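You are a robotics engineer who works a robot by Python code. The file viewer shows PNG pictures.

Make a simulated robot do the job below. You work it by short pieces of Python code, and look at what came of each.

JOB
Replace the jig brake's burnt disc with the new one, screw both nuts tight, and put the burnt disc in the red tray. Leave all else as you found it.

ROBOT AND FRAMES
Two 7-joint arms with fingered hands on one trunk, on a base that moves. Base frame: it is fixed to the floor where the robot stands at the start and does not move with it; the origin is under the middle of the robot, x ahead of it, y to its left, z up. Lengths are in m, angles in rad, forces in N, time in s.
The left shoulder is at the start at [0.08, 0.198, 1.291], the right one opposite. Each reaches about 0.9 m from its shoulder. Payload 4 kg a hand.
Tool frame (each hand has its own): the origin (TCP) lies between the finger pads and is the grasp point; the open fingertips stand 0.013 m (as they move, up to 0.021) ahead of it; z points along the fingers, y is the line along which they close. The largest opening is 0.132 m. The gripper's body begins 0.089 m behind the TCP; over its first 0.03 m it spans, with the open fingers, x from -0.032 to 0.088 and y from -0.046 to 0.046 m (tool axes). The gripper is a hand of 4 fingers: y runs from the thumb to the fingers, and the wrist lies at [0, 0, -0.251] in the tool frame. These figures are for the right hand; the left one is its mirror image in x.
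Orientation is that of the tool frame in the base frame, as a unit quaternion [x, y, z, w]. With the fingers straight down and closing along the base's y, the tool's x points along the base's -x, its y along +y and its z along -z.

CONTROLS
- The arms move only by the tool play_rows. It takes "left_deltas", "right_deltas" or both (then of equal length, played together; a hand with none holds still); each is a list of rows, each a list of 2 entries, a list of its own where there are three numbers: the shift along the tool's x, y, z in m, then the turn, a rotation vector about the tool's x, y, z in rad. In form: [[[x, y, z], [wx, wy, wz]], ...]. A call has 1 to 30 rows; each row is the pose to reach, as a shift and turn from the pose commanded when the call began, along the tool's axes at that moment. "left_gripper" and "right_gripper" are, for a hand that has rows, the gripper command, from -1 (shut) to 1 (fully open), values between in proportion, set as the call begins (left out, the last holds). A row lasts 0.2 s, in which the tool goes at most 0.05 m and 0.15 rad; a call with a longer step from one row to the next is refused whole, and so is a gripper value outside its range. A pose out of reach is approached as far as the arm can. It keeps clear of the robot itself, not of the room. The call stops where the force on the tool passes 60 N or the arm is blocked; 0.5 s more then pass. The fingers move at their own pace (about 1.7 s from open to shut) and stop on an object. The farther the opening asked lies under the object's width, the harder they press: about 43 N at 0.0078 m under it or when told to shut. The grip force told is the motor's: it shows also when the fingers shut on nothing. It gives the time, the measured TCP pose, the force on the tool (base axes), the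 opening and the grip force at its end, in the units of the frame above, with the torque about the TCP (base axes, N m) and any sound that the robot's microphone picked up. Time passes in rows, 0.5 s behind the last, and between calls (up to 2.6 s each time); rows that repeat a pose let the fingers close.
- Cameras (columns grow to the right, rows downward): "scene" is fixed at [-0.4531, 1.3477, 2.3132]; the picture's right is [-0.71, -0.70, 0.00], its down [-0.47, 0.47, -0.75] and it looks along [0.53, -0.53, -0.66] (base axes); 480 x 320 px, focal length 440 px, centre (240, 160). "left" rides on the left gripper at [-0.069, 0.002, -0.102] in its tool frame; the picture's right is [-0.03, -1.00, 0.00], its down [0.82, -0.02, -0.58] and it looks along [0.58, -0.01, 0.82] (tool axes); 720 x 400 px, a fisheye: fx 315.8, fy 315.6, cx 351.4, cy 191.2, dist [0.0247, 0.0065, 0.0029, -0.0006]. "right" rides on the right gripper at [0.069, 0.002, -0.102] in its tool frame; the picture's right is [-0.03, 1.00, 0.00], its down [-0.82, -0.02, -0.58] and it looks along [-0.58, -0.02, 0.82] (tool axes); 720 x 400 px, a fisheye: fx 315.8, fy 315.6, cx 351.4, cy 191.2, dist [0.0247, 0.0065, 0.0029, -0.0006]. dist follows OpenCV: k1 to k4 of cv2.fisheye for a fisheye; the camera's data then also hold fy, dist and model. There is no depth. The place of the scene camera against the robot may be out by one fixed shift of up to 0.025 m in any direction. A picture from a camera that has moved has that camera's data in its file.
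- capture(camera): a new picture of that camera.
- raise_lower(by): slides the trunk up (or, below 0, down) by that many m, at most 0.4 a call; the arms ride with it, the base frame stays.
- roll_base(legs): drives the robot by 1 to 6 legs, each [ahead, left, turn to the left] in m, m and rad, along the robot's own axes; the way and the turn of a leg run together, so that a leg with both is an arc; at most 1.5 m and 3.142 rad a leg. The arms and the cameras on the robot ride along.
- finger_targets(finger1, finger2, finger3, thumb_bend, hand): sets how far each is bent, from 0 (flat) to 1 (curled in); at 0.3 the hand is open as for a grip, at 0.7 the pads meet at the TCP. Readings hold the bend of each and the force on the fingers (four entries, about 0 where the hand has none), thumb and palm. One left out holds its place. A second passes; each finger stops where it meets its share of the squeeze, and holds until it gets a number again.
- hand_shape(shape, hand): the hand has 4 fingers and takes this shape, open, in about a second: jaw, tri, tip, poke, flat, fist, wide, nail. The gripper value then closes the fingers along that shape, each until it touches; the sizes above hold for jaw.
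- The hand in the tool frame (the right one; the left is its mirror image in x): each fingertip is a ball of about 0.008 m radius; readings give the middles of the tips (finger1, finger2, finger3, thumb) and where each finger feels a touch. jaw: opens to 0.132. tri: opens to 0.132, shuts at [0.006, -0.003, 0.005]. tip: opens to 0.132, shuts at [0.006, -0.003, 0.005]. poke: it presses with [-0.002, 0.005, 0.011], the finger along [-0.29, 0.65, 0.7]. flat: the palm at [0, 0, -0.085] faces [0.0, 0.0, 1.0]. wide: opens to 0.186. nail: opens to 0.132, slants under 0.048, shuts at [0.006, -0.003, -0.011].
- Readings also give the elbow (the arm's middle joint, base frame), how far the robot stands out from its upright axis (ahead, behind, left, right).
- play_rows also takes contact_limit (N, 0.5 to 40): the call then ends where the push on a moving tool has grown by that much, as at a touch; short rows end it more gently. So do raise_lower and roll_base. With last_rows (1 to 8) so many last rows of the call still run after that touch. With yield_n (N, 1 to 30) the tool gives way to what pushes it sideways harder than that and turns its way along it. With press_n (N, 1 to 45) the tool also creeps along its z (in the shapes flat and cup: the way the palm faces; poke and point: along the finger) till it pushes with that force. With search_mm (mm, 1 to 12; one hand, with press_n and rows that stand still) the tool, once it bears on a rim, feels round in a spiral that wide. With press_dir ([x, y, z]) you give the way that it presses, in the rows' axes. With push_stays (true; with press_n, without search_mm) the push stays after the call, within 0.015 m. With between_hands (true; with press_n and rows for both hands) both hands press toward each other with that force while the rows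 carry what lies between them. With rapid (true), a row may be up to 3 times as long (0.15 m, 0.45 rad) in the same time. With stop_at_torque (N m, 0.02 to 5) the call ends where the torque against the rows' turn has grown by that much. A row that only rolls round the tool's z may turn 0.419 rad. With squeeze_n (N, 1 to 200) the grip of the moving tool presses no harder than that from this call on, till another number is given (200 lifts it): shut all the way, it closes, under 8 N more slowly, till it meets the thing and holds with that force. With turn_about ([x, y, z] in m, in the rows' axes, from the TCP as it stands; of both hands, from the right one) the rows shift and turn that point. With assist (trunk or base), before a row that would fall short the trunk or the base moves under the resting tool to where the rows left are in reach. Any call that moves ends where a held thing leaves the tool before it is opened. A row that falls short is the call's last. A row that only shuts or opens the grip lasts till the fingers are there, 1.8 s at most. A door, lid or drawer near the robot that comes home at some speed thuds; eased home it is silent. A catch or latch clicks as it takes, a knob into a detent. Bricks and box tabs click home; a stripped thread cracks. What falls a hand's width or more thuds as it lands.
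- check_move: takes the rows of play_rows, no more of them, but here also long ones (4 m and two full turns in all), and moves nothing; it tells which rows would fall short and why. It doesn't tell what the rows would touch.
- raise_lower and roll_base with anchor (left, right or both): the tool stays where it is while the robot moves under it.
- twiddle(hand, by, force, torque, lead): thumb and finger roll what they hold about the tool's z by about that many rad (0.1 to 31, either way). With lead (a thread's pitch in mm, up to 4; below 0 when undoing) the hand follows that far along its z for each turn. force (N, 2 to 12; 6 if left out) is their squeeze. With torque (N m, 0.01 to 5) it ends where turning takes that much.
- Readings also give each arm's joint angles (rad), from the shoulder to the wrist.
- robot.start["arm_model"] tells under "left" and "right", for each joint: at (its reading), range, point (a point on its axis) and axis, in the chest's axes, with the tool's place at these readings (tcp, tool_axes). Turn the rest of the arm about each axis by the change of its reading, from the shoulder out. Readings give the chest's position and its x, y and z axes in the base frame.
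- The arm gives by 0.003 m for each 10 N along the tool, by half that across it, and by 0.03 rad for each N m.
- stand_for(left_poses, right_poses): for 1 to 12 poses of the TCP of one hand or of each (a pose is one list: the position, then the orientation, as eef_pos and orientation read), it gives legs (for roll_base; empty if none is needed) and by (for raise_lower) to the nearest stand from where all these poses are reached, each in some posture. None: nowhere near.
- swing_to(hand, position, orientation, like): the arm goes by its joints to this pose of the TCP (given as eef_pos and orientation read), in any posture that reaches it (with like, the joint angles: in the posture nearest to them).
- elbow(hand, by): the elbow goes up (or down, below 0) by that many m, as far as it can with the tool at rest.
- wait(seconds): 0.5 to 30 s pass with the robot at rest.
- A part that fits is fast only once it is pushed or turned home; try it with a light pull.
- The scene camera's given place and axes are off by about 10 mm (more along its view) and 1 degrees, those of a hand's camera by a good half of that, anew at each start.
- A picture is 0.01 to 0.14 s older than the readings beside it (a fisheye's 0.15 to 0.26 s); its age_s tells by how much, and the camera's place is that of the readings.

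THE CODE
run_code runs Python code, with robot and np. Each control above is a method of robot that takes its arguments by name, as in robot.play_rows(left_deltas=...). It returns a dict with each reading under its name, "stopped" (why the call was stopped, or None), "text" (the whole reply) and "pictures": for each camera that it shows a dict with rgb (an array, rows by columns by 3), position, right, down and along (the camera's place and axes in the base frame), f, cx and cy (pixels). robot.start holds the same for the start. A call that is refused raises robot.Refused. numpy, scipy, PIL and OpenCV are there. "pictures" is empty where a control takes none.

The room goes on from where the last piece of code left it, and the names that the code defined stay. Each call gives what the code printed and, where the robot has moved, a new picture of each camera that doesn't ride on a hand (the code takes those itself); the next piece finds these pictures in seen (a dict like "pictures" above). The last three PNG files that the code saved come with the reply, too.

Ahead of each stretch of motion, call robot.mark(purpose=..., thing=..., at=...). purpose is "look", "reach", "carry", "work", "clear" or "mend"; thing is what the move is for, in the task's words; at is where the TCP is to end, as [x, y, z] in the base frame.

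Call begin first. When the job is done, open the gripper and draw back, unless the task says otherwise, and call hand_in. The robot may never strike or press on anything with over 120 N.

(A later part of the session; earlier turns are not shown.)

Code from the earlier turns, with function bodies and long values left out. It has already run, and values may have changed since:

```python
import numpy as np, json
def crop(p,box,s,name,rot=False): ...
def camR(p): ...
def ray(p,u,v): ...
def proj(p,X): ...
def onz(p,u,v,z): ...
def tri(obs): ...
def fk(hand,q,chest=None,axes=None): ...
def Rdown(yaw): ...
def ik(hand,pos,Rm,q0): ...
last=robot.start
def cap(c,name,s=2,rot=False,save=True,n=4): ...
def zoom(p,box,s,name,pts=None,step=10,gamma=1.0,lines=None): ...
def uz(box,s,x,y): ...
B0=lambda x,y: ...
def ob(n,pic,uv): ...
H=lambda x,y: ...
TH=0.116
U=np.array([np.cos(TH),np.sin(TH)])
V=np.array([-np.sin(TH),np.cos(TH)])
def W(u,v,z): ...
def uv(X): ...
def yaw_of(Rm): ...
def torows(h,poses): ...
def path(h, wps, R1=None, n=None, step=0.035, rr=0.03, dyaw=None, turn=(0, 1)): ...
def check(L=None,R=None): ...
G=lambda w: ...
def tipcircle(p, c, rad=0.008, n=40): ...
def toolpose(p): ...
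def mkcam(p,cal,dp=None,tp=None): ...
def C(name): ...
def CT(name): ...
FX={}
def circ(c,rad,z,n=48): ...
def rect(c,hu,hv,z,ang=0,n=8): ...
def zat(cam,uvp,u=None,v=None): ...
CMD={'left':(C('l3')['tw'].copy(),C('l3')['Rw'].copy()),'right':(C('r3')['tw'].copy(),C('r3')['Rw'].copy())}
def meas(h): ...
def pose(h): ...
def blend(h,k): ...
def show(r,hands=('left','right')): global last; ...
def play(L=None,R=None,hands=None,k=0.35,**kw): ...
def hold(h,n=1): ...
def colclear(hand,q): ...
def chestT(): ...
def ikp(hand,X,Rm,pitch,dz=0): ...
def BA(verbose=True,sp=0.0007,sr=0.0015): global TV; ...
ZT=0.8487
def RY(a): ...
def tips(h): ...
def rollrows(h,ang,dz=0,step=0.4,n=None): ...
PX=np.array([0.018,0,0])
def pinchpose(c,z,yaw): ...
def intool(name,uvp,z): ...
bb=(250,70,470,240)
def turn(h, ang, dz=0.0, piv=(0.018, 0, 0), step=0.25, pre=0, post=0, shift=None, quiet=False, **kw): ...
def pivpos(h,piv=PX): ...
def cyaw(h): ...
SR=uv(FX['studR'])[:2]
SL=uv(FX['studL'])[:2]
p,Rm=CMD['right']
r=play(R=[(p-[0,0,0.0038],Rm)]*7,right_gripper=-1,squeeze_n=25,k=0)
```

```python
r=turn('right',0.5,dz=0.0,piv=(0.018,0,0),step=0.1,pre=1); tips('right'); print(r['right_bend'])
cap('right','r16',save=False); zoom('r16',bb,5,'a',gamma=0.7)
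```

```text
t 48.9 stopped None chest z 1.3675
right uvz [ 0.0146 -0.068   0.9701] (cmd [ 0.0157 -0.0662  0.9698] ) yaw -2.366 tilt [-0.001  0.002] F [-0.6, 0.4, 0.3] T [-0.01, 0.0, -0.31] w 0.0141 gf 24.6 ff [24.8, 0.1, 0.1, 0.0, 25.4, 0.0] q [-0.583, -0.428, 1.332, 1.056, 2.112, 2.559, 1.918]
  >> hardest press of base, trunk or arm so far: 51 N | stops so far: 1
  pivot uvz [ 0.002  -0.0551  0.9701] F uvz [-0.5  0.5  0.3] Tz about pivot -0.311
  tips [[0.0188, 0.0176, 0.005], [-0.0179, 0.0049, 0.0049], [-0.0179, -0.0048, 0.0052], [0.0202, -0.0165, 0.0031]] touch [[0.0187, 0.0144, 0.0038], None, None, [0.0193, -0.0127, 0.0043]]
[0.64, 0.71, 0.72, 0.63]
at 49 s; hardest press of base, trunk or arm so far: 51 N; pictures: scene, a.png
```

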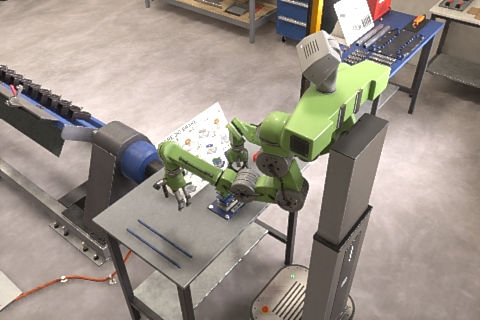

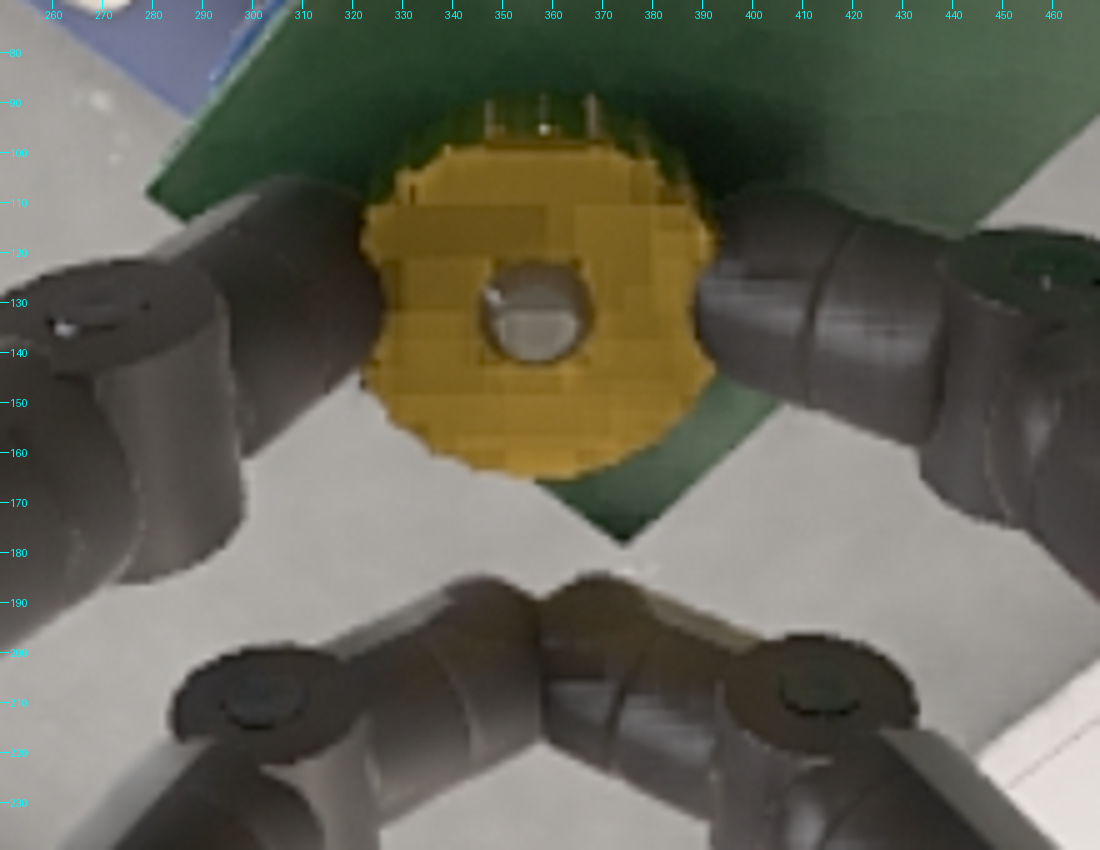

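```python
r=turn('right',1.2,dz=0.0002,piv=(0.018,0,0),step=0.14); tips('right'); print(r['right_bend'])
cap('right','r17',save=False); zoom('r17',bb,5,'a',gamma=0.7)
```

```text
t 51.3 stopped None chest z 1.3704
right uvz [ 0.0196 -0.0478  0.9701] (cmd [ 0.0194 -0.0462  0.9701] ) yaw -1.155 tilt [-0.    -0.001] F [-1.3, -0.6, 0.4] T [0.05, -0.02, -0.08] w 0.014 gf 25.4 ff [22.8, 0.0, 0.0, 0.0, 22.4, 0.0] q [-0.621, -0.429, 1.482, 0.819, 2.241, 2.382, 0.878]
  >> hardest press of base, trunk or arm so far: 51 N | stops so far: 1
  pivot uvz [ 0.0032 -0.0551  0.9701] F uvz [-1.4 -0.4  0.4] Tz about pivot -0.077
  tips [[0.0188, 0.0176, 0.005], [-0.0179, 0.0049, 0.0049], [-0.0179, -0.0048, 0.0052], [0.0187, -0.0164, 0.0037]] touch [[0.0191, 0.0134, 0.0028], None, None, [0.018, -0.0128, 0.0045]]
[0.64, 0.71, 0.72, 0.63]
at 51 s; hardest press of base, trunk or arm so far: 51 N; pictures: scene, a.png
```

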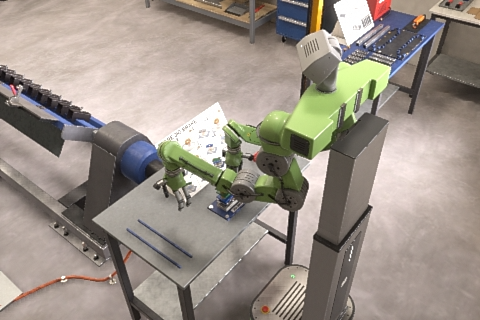

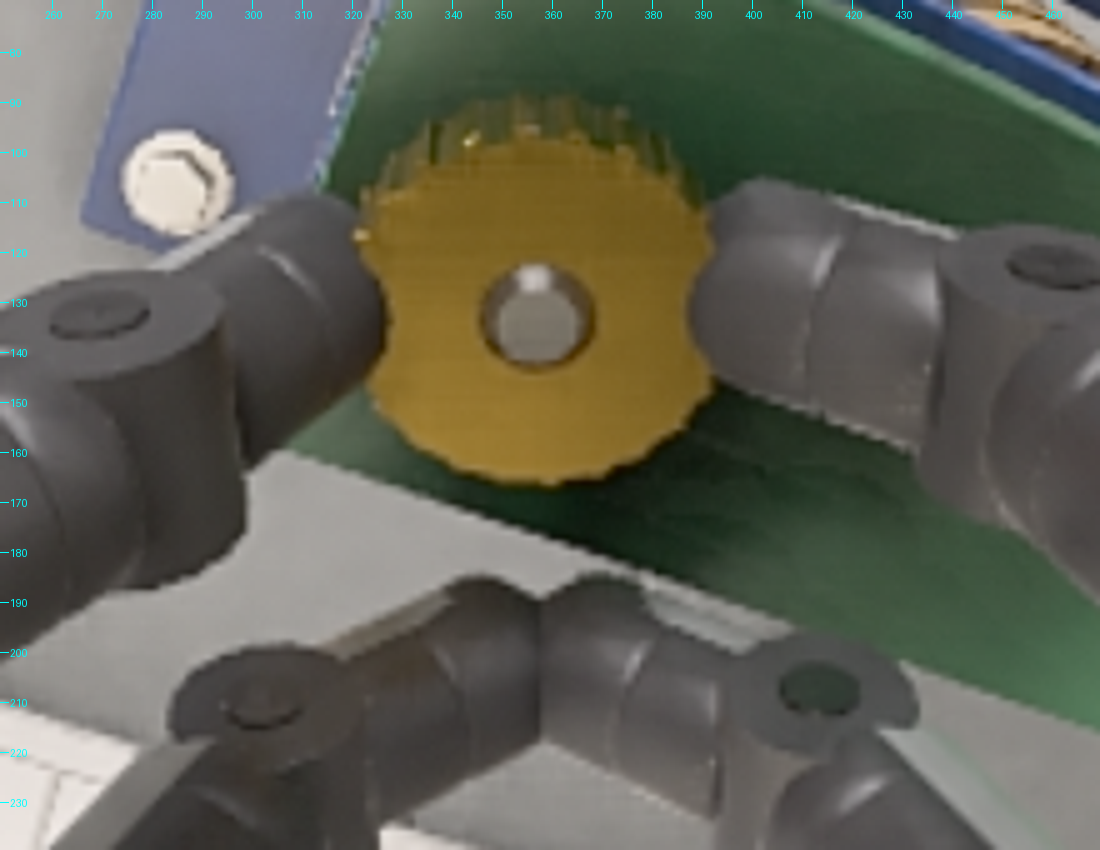

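```python
r=turn('right',2.45-cyaw('right'),dz=0.0007,piv=(0.0175,0,0),step=0.28,rapid=True,post=2,squeeze_n=12); tips('right'); print(r['right_bend'])
cap('right','r18',save=False); zoom('r18',bb,5,'a',gamma=0.7)
cap('left','l18',save=False); zoom('l18',(290,320,400,400),10,'b',gamma=0.7)
```

```text
t 55.0 stopped None chest z 1.3657
right uvz [-0.0087 -0.0665  0.9714] (cmd [-0.0078 -0.0668  0.9708] ) yaw 2.453 tilt [-0. -0.] F [-2.6, -1.1, 1.2] T [0.04, 0.03, 0.0] w 0.0133 gf 12.5 ff [9.9, 0.1, 0.1, 0.0, 11.6, 0.0] q [-0.62, -0.607, 1.562, 0.941, 2.206, 2.433, -2.768]
  >> hardest press of base, trunk or arm so far: 51 N | stops so far: 1
  pivot uvz [ 0.0025 -0.053   0.9714] F uvz [-2.6 -0.8  1.2] Tz about pivot -0.026
  tips [[0.0188, 0.0176, 0.005], [-0.0179, 0.0049, 0.0049], [-0.0183, -0.0051, 0.0051], [0.019, -0.0186, 0.0047]] touch [[0.0185, 0.0131, 0.0037], None, None, [0.0187, -0.013, 0.0052]]
[0.64, 0.71, 0.71, 0.63]
at 55 s; hardest press of base, trunk or arm so far: 51 N; pictures: scene, a.png, b.png
```

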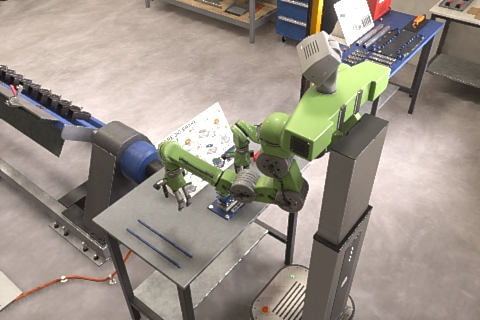

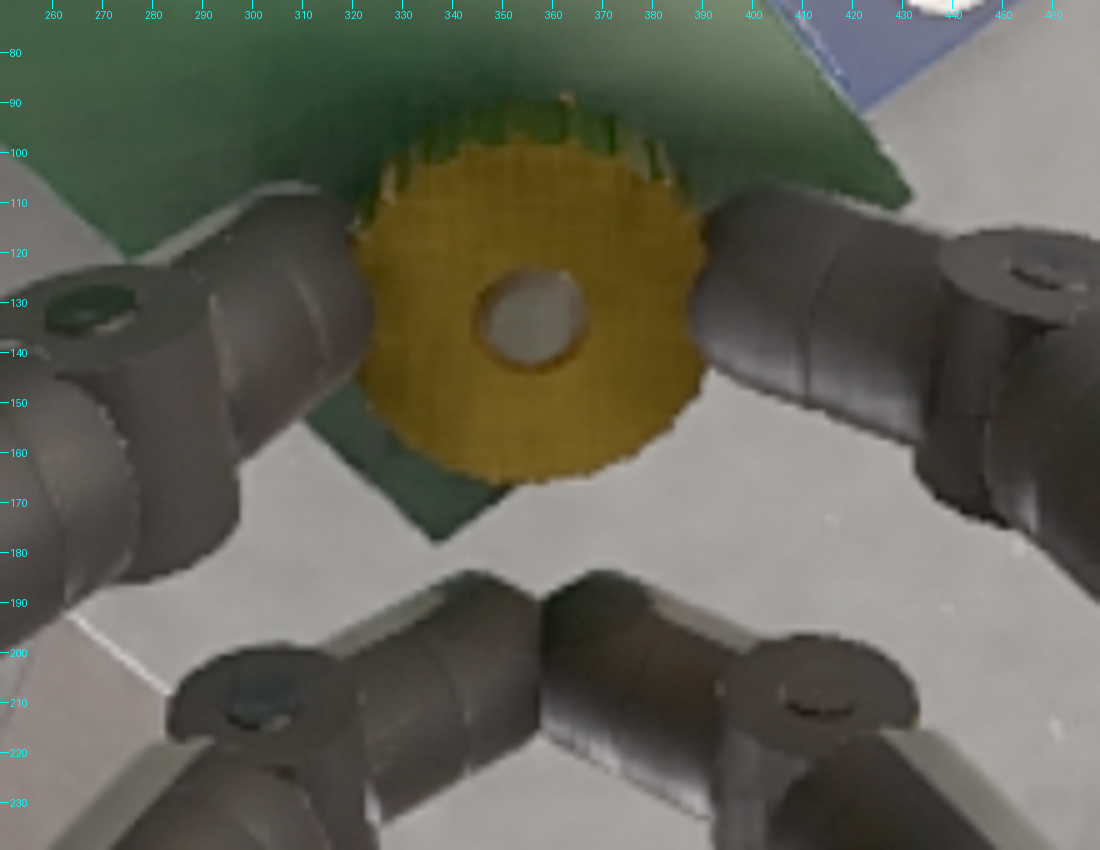

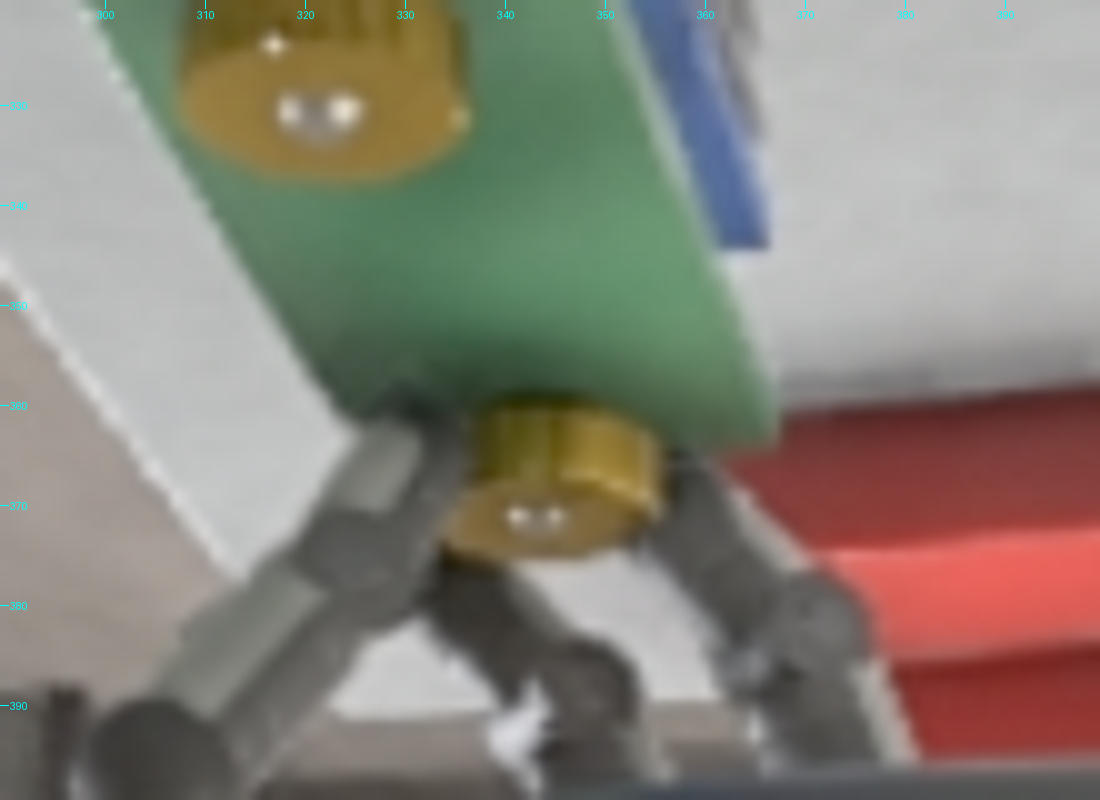

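```python
import io,contextlib
def quiet(f,*a,**k):
    s=io.StringIO()
    with contextlib.redirect_stdout(s): r=f(*a,**k)
    t=s.getvalue()
    if r['stopped'] or 'leant' in t or 'heard' in t or 'sound' in t: print(t)
    return r
def status(tag=''):
    r=last; p,Rm=meas('right'); F=np.array(r.get('right_mean force',r['right_force'])); T=np.array(r['right_ft_torque']); t=np.array(r['right_fingertips']); ff=r['right_finger forces']
    tz=(T-np.cross(Rm@PX,F))[2]
    print(tag,'t',r['time'],'piv',uv(p+Rm@PX),'cmd z %.4f'%CMD['right'][0][2],'F',np.array([F[:2]@U,F[:2]@V,F[2]]).round(1),'Tz %.2f'%tz,'ff',ff[0],ff[4],'tips y',t[0,1],t[3,1],'z',t[0,2],t[3,2],'j7',r['right_joint angles'][6])
    return F,tz,t,ff
PITCH=0.00125; Y0,Y1=-3.05,2.45
def undo_stroke(S,zg,pull=0.0012,sq=10):
    quiet(turn,'right',Y0-cyaw('right'),step=0.4,pre=2,post=1,shift=W(*S,zg)-pivpos('right'),rapid=True,right_gripper=G(0.044))
    blend('right',0.25)
    ang=Y1-cyaw('right'); rise=ang/(2*np.pi)*PITCH
    r=quiet(turn,'right',ang,piv=(0.0178,0,0),step=0.33,pre=3,post=3,shift=W(*S,zg+rise+pull)-pivpos('right'),rapid=True,right_gripper=-1,squeeze_n=sq)
    return rise
zg=0.9708
for i in range(3):
    zg+=undo_stroke(SR,zg); F,tz,t,ff=status('stroke %d zg %.4f'%(i,zg))
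    if last['stopped'] or min(ff[0],ff[4])<2 or np.hypot(*F[:2])>10: break
cap('right','r19',save=False); zoom('r19',bb,5,'a',gamma=0.7)
cap('left','l19',save=False); zoom('l19',(290,320,400,400),10,'b',gamma=0.7)
```

```text
stroke 0 zg 0.9719 t 65.8 piv [ 0.0031 -0.0539  0.973 ] cmd z 0.9731 F [-0.1  0.5 -1.5] Tz -0.01 ff 8.1 8.8 tips y 0.0179 -0.0185 z 0.0037 0.0052 j7 -2.775
stroke 1 zg 0.9730 t 77.0 piv [ 0.0035 -0.0534  0.9735] cmd z 0.9742 F [-0.6  2.5 -0.2] Tz -0.03 ff 8.1 10.2 tips y 0.0189 -0.0177 z 0.0058 0.0048 j7 -2.716
stroke 2 zg 0.9741 t 88.0 piv [ 0.0035 -0.0532  0.9749] cmd z 0.9753 F [-0.2  1.  -2.5] Tz 0.01 ff 8.3 9.1 tips y 0.0187 -0.018 z 0.0056 0.005 j7 -2.735
at 88 s; hardest press of base, trunk or arm so far: 51 N; pictures: scene, a.png, b.png
```

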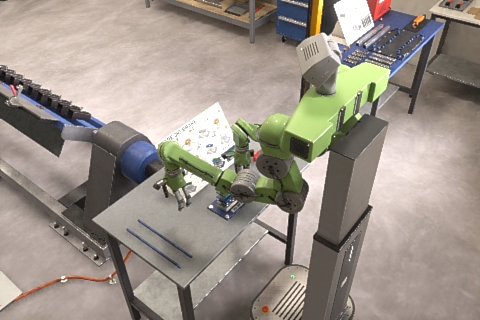

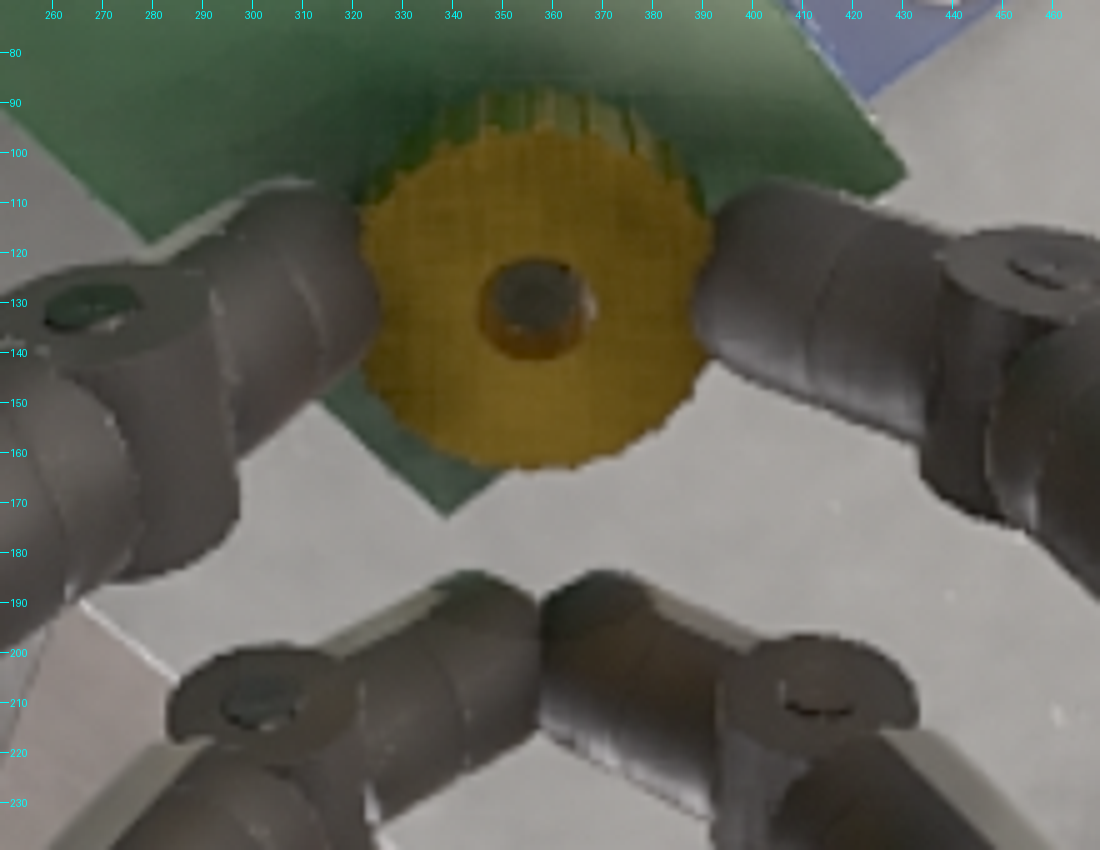

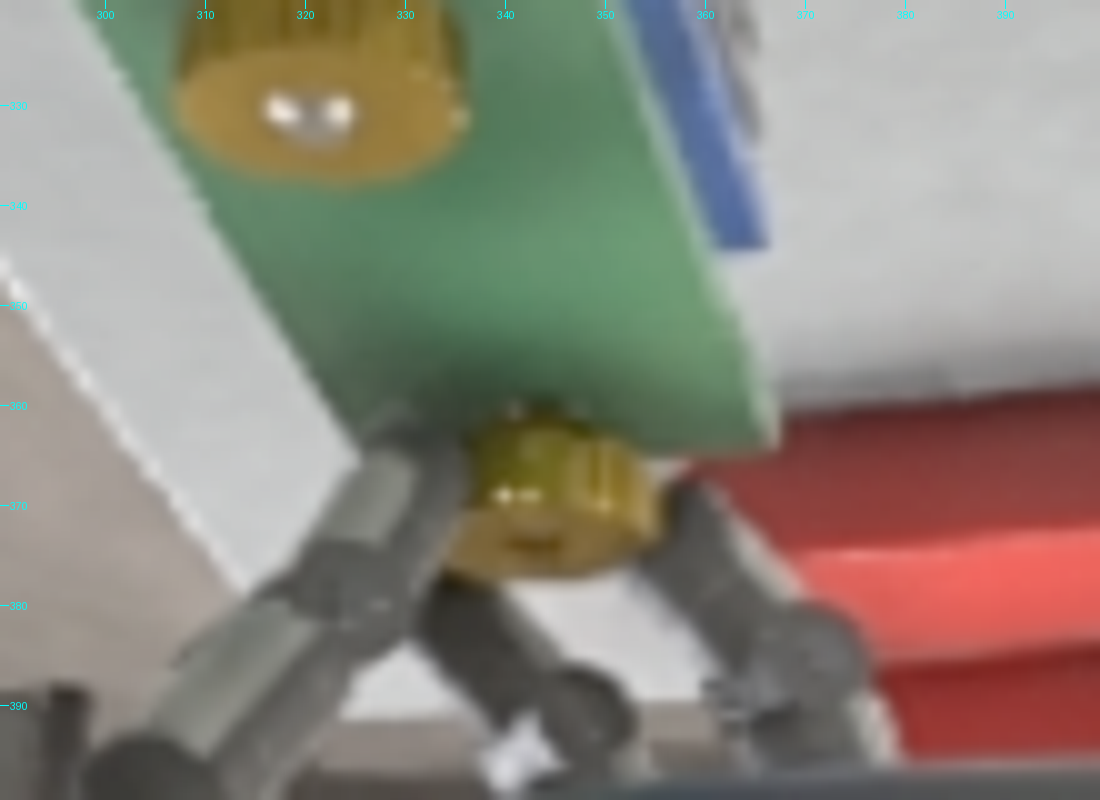

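```python
zg-=0.0005
for i in range(3,8):
    zg+=undo_stroke(SR,zg,pull=0.0022); F,tz,t,ff=status('stroke %d zg %.4f'%(i,zg))
    if last['stopped'] or min(ff[0],ff[4])<2 or np.hypot(*F[:2])>10 or F[2]>-1.0: break
cap('right','r20',save=False); zoom('r20',bb,5,'a',gamma=0.7)
cap('left','l20',save=False); zoom('l20',(290,320,400,400),10,'b',gamma=0.7)
```

```text
stroke 3 zg 0.9747 t 99.1 piv [ 0.0033 -0.053   0.9763] cmd z 0.9769 F [-0.2  0.4 -0.5] Tz 0.02 ff 8.5 8.9 tips y 0.0182 -0.0179 z 0.0053 0.0066 j7 -2.742
at 99 s; hardest press of base, trunk or arm so far: 51 N; pictures: scene, a.png, b.png
```

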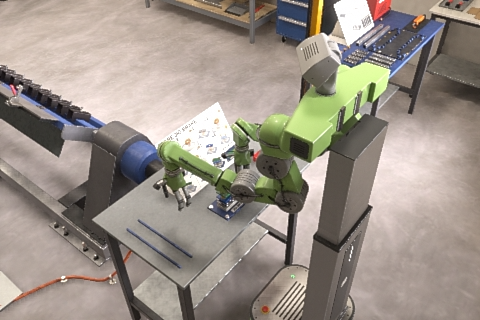

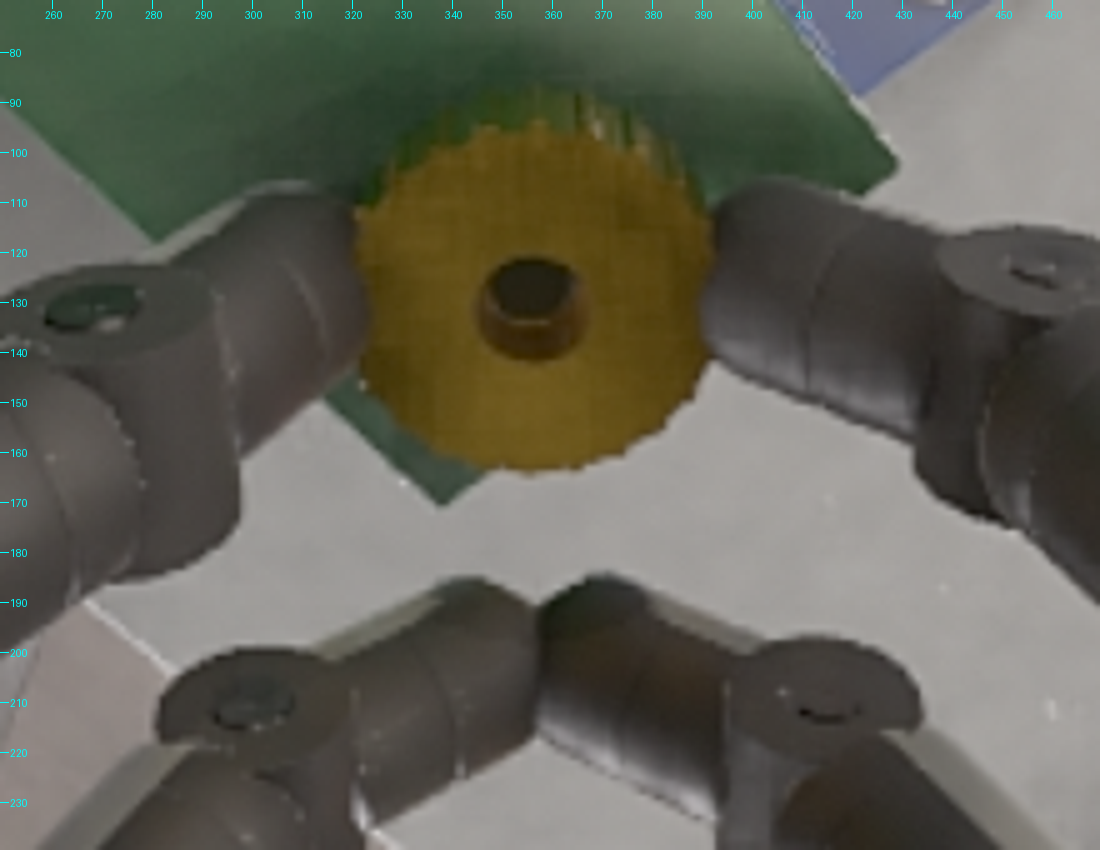

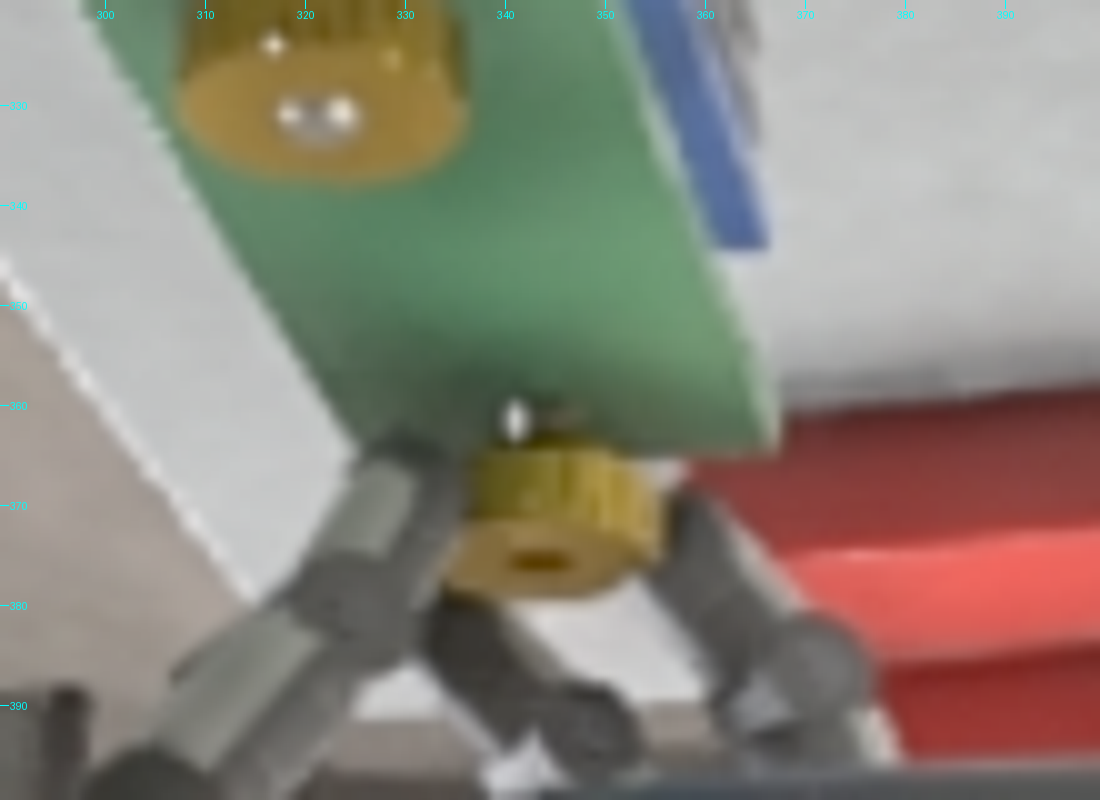

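```python
robot.mark(purpose='carry',thing='right nut off its stud',at=(CMD['right'][0]+[0,0,0.025]).tolist())
p,Rm=CMD['right']
r=play(R=[(p+[0,0,0.004*k],Rm) for k in range(1,7)],contact_limit=5,k=0.2); status()
cap('right','r21',save=False); zoom('r21',(250,30,470,240),5,'a',gamma=0.7)
cap('left','l21',save=False); zoom('l21',(290,320,400,400),10,'b',gamma=0.7)
```

```text
t 100.8 stopped None chest z 1.3603
right uvz [-0.0088 -0.0673  1.0005] (cmd [-0.0086 -0.0676  1.0009] ) yaw 2.449 tilt [0.    0.001] F [1.1, 0.0, -0.9] T [0.01, -0.01, 0.0] w 0.0124 gf 9.7 ff [8.7, 0.0, 0.0, 0.0, 8.7, 0.0] q [-0.62, -0.632, 1.681, 0.908, 2.115, 2.555, -2.855]
  >> hardest press of base, trunk or arm so far: 51 N | stops so far: 1
 t 100.8 piv [ 0.0027 -0.0534  1.0005] cmd z 1.0008 F [ 1.1 -0.1 -0.9] Tz 0.02 ff 8.7 8.7 tips y 0.0182 -0.0179 z 0.0053 0.0066 j7 -2.855
at 101 s; hardest press of base, trunk or arm so far: 51 N; pictures: scene, a.png, b.png
```

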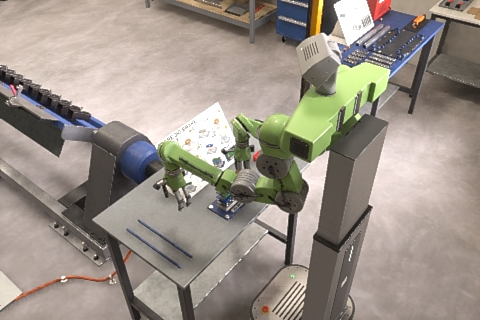

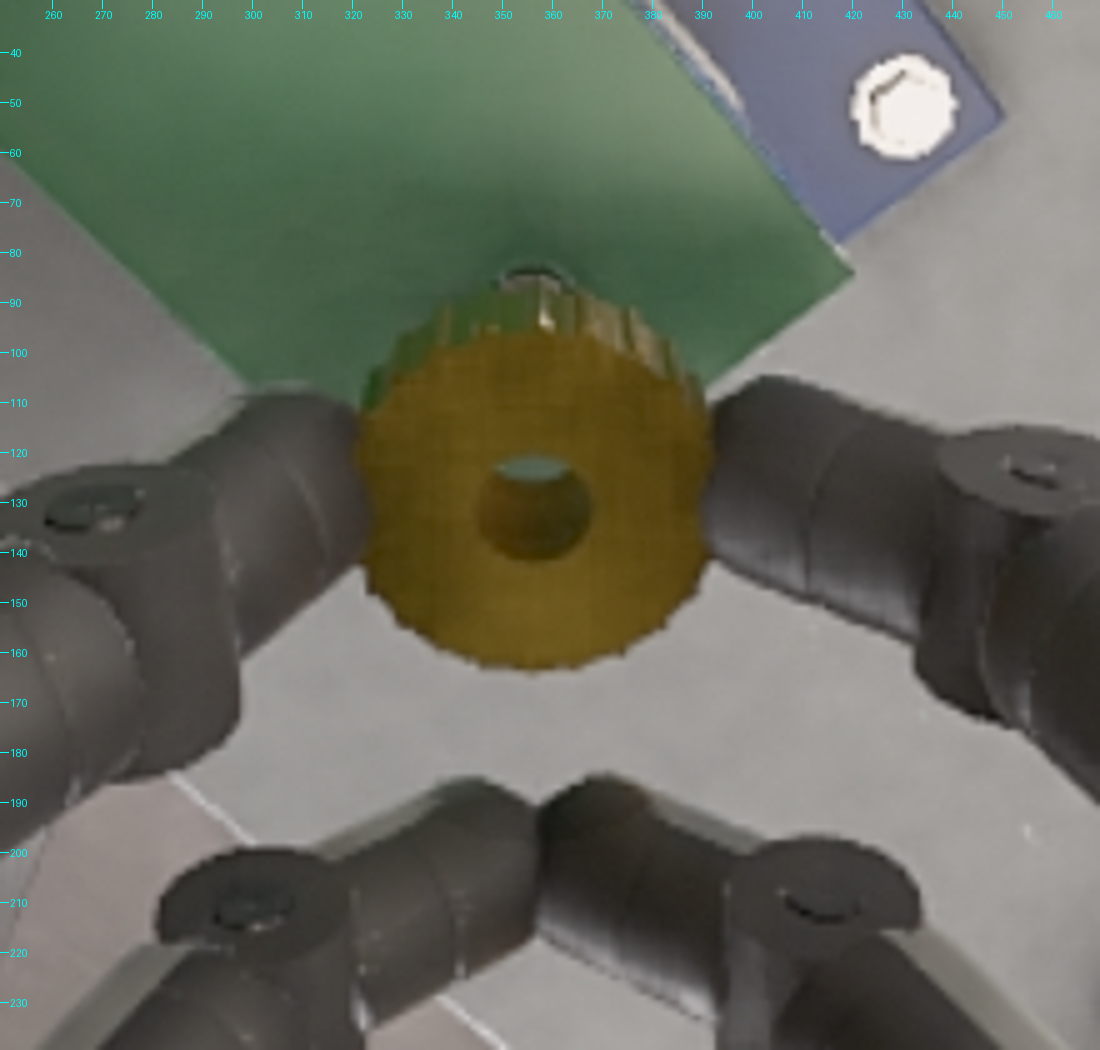

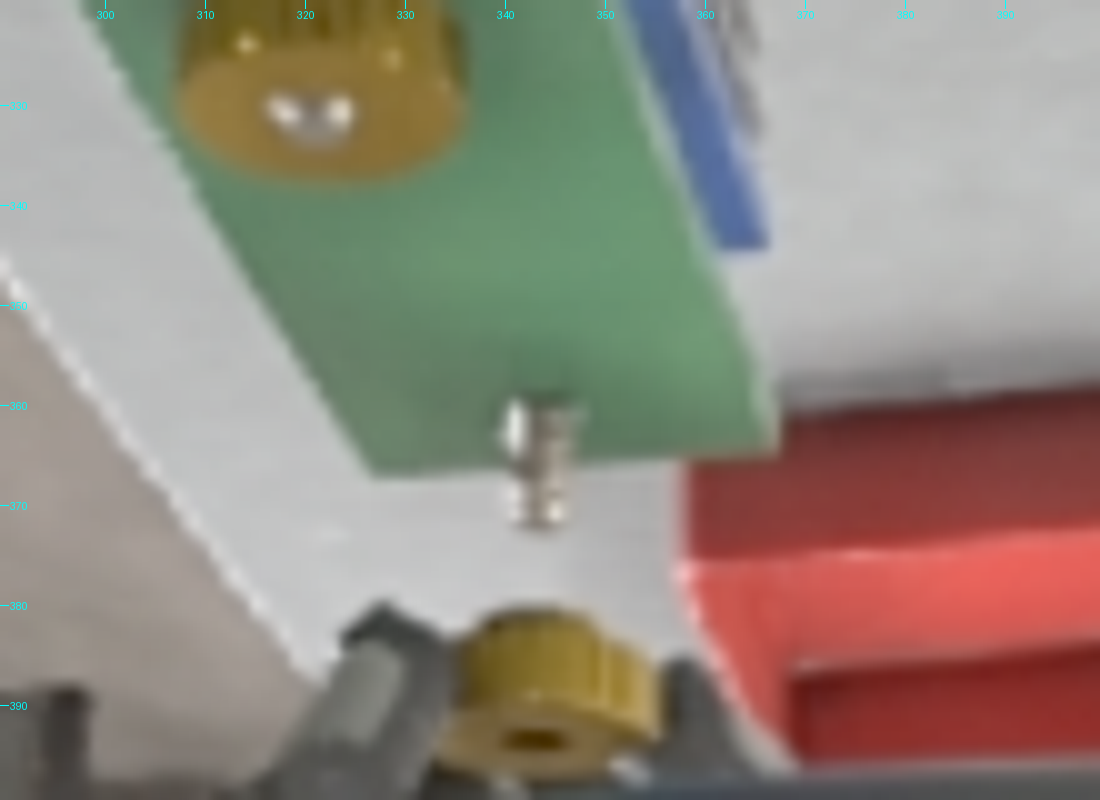

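```python
SPOT={'nutR':np.array([0.088,-0.248]),'nutL':np.array([0.088,-0.213]),'sp1':np.array([0.088,-0.18]),'sp2':np.array([0.088,-0.148])}
print([uv(onz(C('r2'),*H(x,y),0.883)) for x,y in [(165,38),(216,232)]],[uv(onz(C('r2'),*H(x,y),ZT)) for x,y in [(205,35),(245,205)]])
pp=pinchpose(SPOT['nutR'],0.874,0)
robot.mark(purpose='carry',thing='right nut to the table',at=(pp[0]-[0,0,0.01]).tolist())
Rp=path('right',[W(0.04,-0.16,1.0),pp[0]+[0,0,0.05],pp[0]],pp[1],dyaw=-cyaw('right'),rr=0.05,turn=(0,0.9),n=26)
r=play(R=Rp); status()
cap('right','r22')
```

```text
[array([-0.0174, -0.2862,  0.883 ]), array([ 0.0994, -0.2897,  0.883 ])] [array([-0.0134, -0.2869,  0.8487]), array([ 0.0959, -0.2907,  0.8487])]
t 106.3 stopped None chest z 1.3611
right uvz [ 0.0892 -0.2305  0.8743] (cmd [ 0.088 -0.23   0.874] ) yaw 0.006 tilt [-0.003 -0.002] F [-0.2, -0.6, -0.7] T [-0.01, 0.0, -0.01] w 0.0124 gf 9.8 ff [8.6, 0.0, 0.0, 0.0, 8.5, 0.0] q [-0.12, -0.216, 0.836, 1.22, 2.279, 2.33, -0.745]
  >> hardest press of base, trunk or arm so far: 51 N | stops so far: 1
 t 106.3 piv [ 0.0893 -0.2485  0.8743] cmd z 0.8741 F [-0.3 -0.6 -0.7] Tz -0.01 ff 8.6 8.5 tips y 0.0182 -0.0181 z 0.0053 0.0049 j7 -0.745
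at 106 s; hardest press of base, trunk or arm so far: 51 N; pictures: scene, r22.png
```

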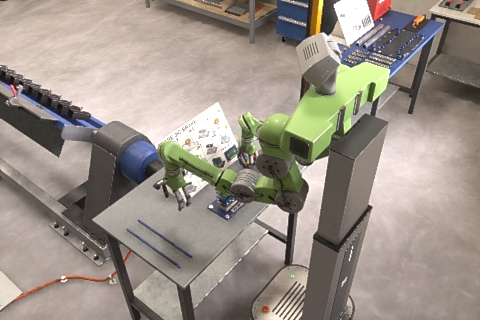

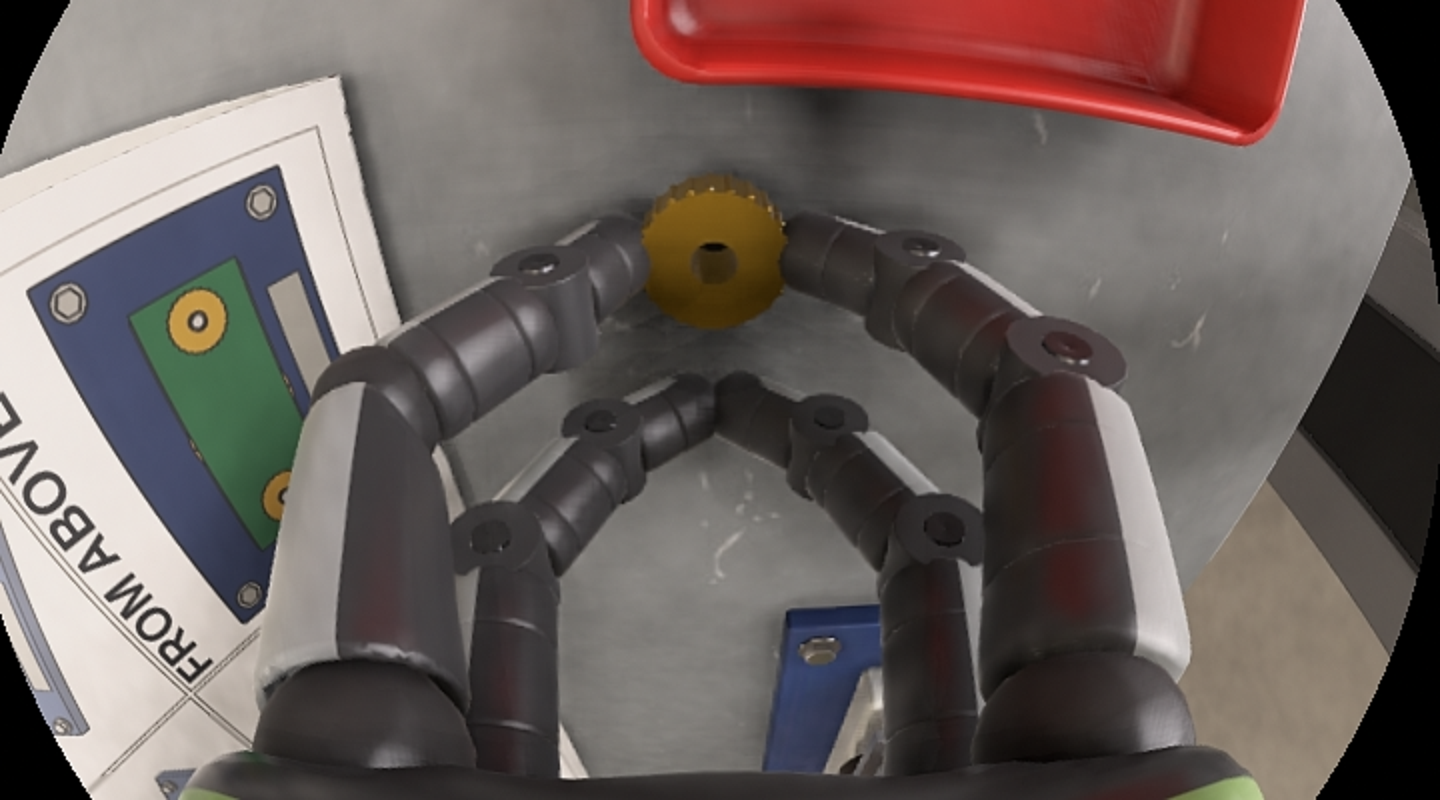

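```python
def down(h,dist,lim=3,step=0.004,**kw):
    p,Rm=CMD[h]; n=int(np.ceil(dist/step))
    return play(**{h[0].upper():[(p-[0,0,dist*k/n],Rm) for k in range(1,n+1)]},contact_limit=lim,**kw)
r=down('right',0.014,lim=2.5,step=0.003); status(); tips('right')
PLACED={'nutR':CMD['right']}
cap('right','r23',save=False); zoom('r23',bb,5,'a',gamma=0.7)
```

```text
t 107.8 stopped stopped in row 5 (right hand): the force on the tool changed by as much as was asked; the commanded pose now lies on the row's line, as far along as the tool got chest z 1.3611
right uvz [ 0.0892 -0.2301  0.8654] (cmd [ 0.0884 -0.2302  0.8601] ) yaw 0.008 tilt [-0.002 -0.004] F [-0.5, 0.5, 1.2] T [-0.03, -0.01, -0.03] w 0.0132 gf 10.3 ff [9.8, 0.1, 0.1, 0.0, 9.5, 0.0] q [-0.12, -0.208, 0.806, 1.222, 2.302, 2.293, -0.721]
  >> hardest press of base, trunk or arm so far: 51 N | stops so far: 1 | stopped in row 5 (right hand): the force on the tool changed by as much as was asked; the commanded pose now lies on the row's line, as far along as the tool got
 t 107.8 piv [ 0.0893 -0.2481  0.8655] cmd z 0.8654 F [-0.4  0.6  1.2] Tz -0.02 ff 9.8 9.5 tips y 0.0182 -0.0181 z 0.0053 0.0049 j7 -0.721
  tips [[0.0184, 0.0182, 0.0053], [-0.0182, 0.0049, 0.0045], [-0.0176, -0.0051, 0.004], [0.0189, -0.0181, 0.0049]] touch [[0.0193, 0.0137, 0.0051], None, None, [0.0177, -0.0133, 0.0041]]
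at 108 s; hardest press of base, trunk or arm so far: 51 N; pictures: scene, a.png
```

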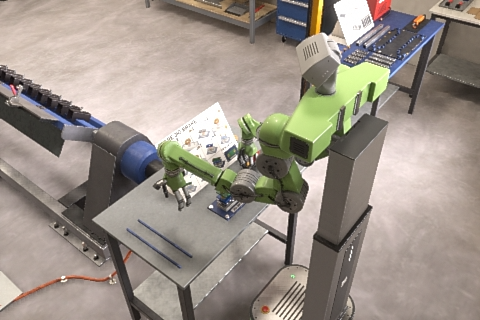

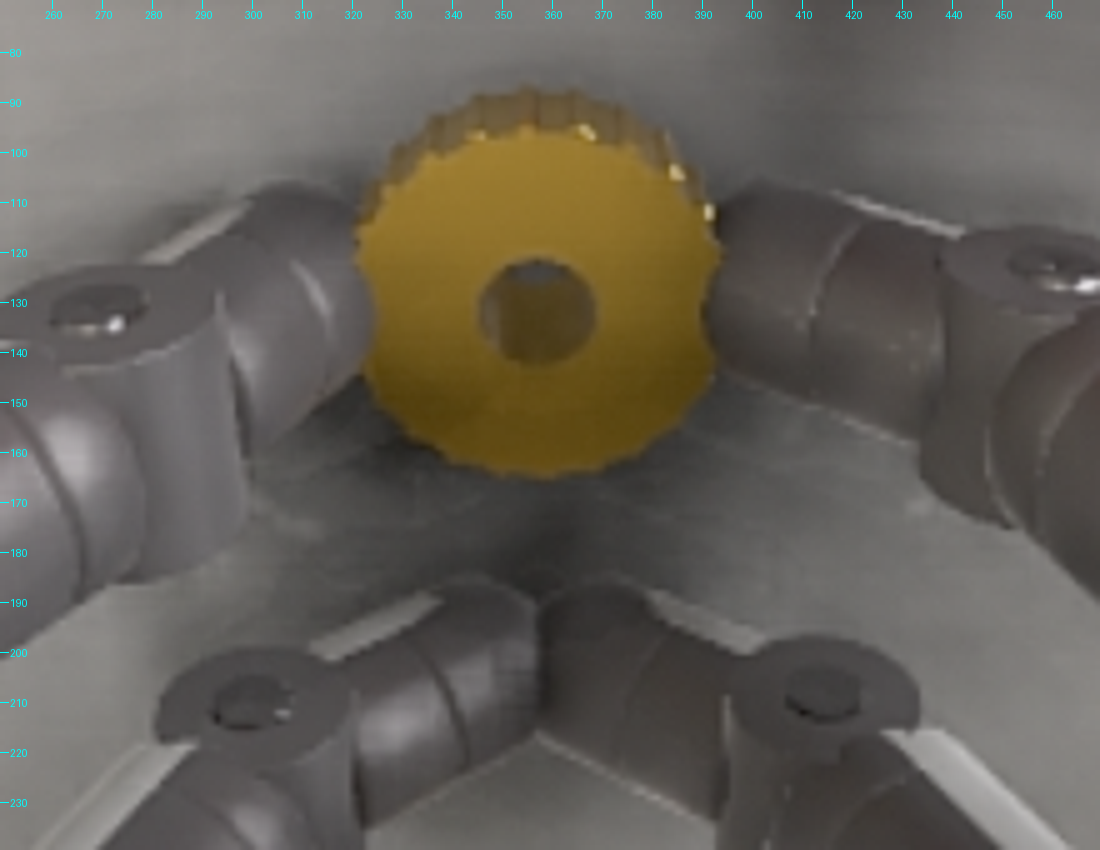

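```python
p,Rm=CMD['right']
robot.mark(purpose='clear',thing='right nut on the table',at=(p+[0,0,0.04]).tolist())
r=quiet(play,R=[(p+[0,0,0.0005],Rm)]*3+[(p+[0,0,0.004],Rm),(p+[0,0,0.018],Rm),(p+[0,0,0.04],Rm)],right_gripper=G(0.044),k=0.2)
cap('right','r24',save=False); zoom('r24',(250,30,470,240),4,'a',gamma=0.7)
pp=pinchpose(SL,0.985,Y0)
robot.mark(purpose='reach',thing='left nut',at=(pp[0]-[0,0,0.015]).tolist())
Rp=path('right',[W(0.06,-0.2,1.005),pp[0]+[0,0,0.025],pp[0]],pp[1],dyaw=Y0-cyaw('right'),rr=[0.06,0.02],turn=(0.0,0.95),n=30)
r=play(R=Rp); status()
cap('right','r25',save=False); zoom('r25',(250,30,470,240),5,'b',gamma=0.7)
```

```text
t 116.7 stopped None chest z 1.3646
right uvz [0.0059 0.0327 0.9851] (cmd [0.004 0.032 0.985] ) yaw -3.058 tilt [-0.001  0.005] F [-0.1, -0.2, 0.1] T [-0.01, 0.01, 0.03] w 0.0441 gf 0.1 ff [0.0, 0.0, 0.1, 0.0, 0.1, 0.0] q [-0.787, -0.091, 1.094, 1.019, 1.979, 2.719, 2.683]
  >> hardest press of base, trunk or arm so far: 51 N | stops so far: 1
 t 116.7 piv [0.0044 0.0507 0.9852] cmd z 0.9850 F [-0.1 -0.2  0.1] Tz 0.03 ff 0.0 0.1 tips y 0.0299 -0.0301 z 0.0049 0.0056 j7 2.683
at 117 s; hardest press of base, trunk or arm so far: 51 N; pictures: scene, a.png, b.png
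```

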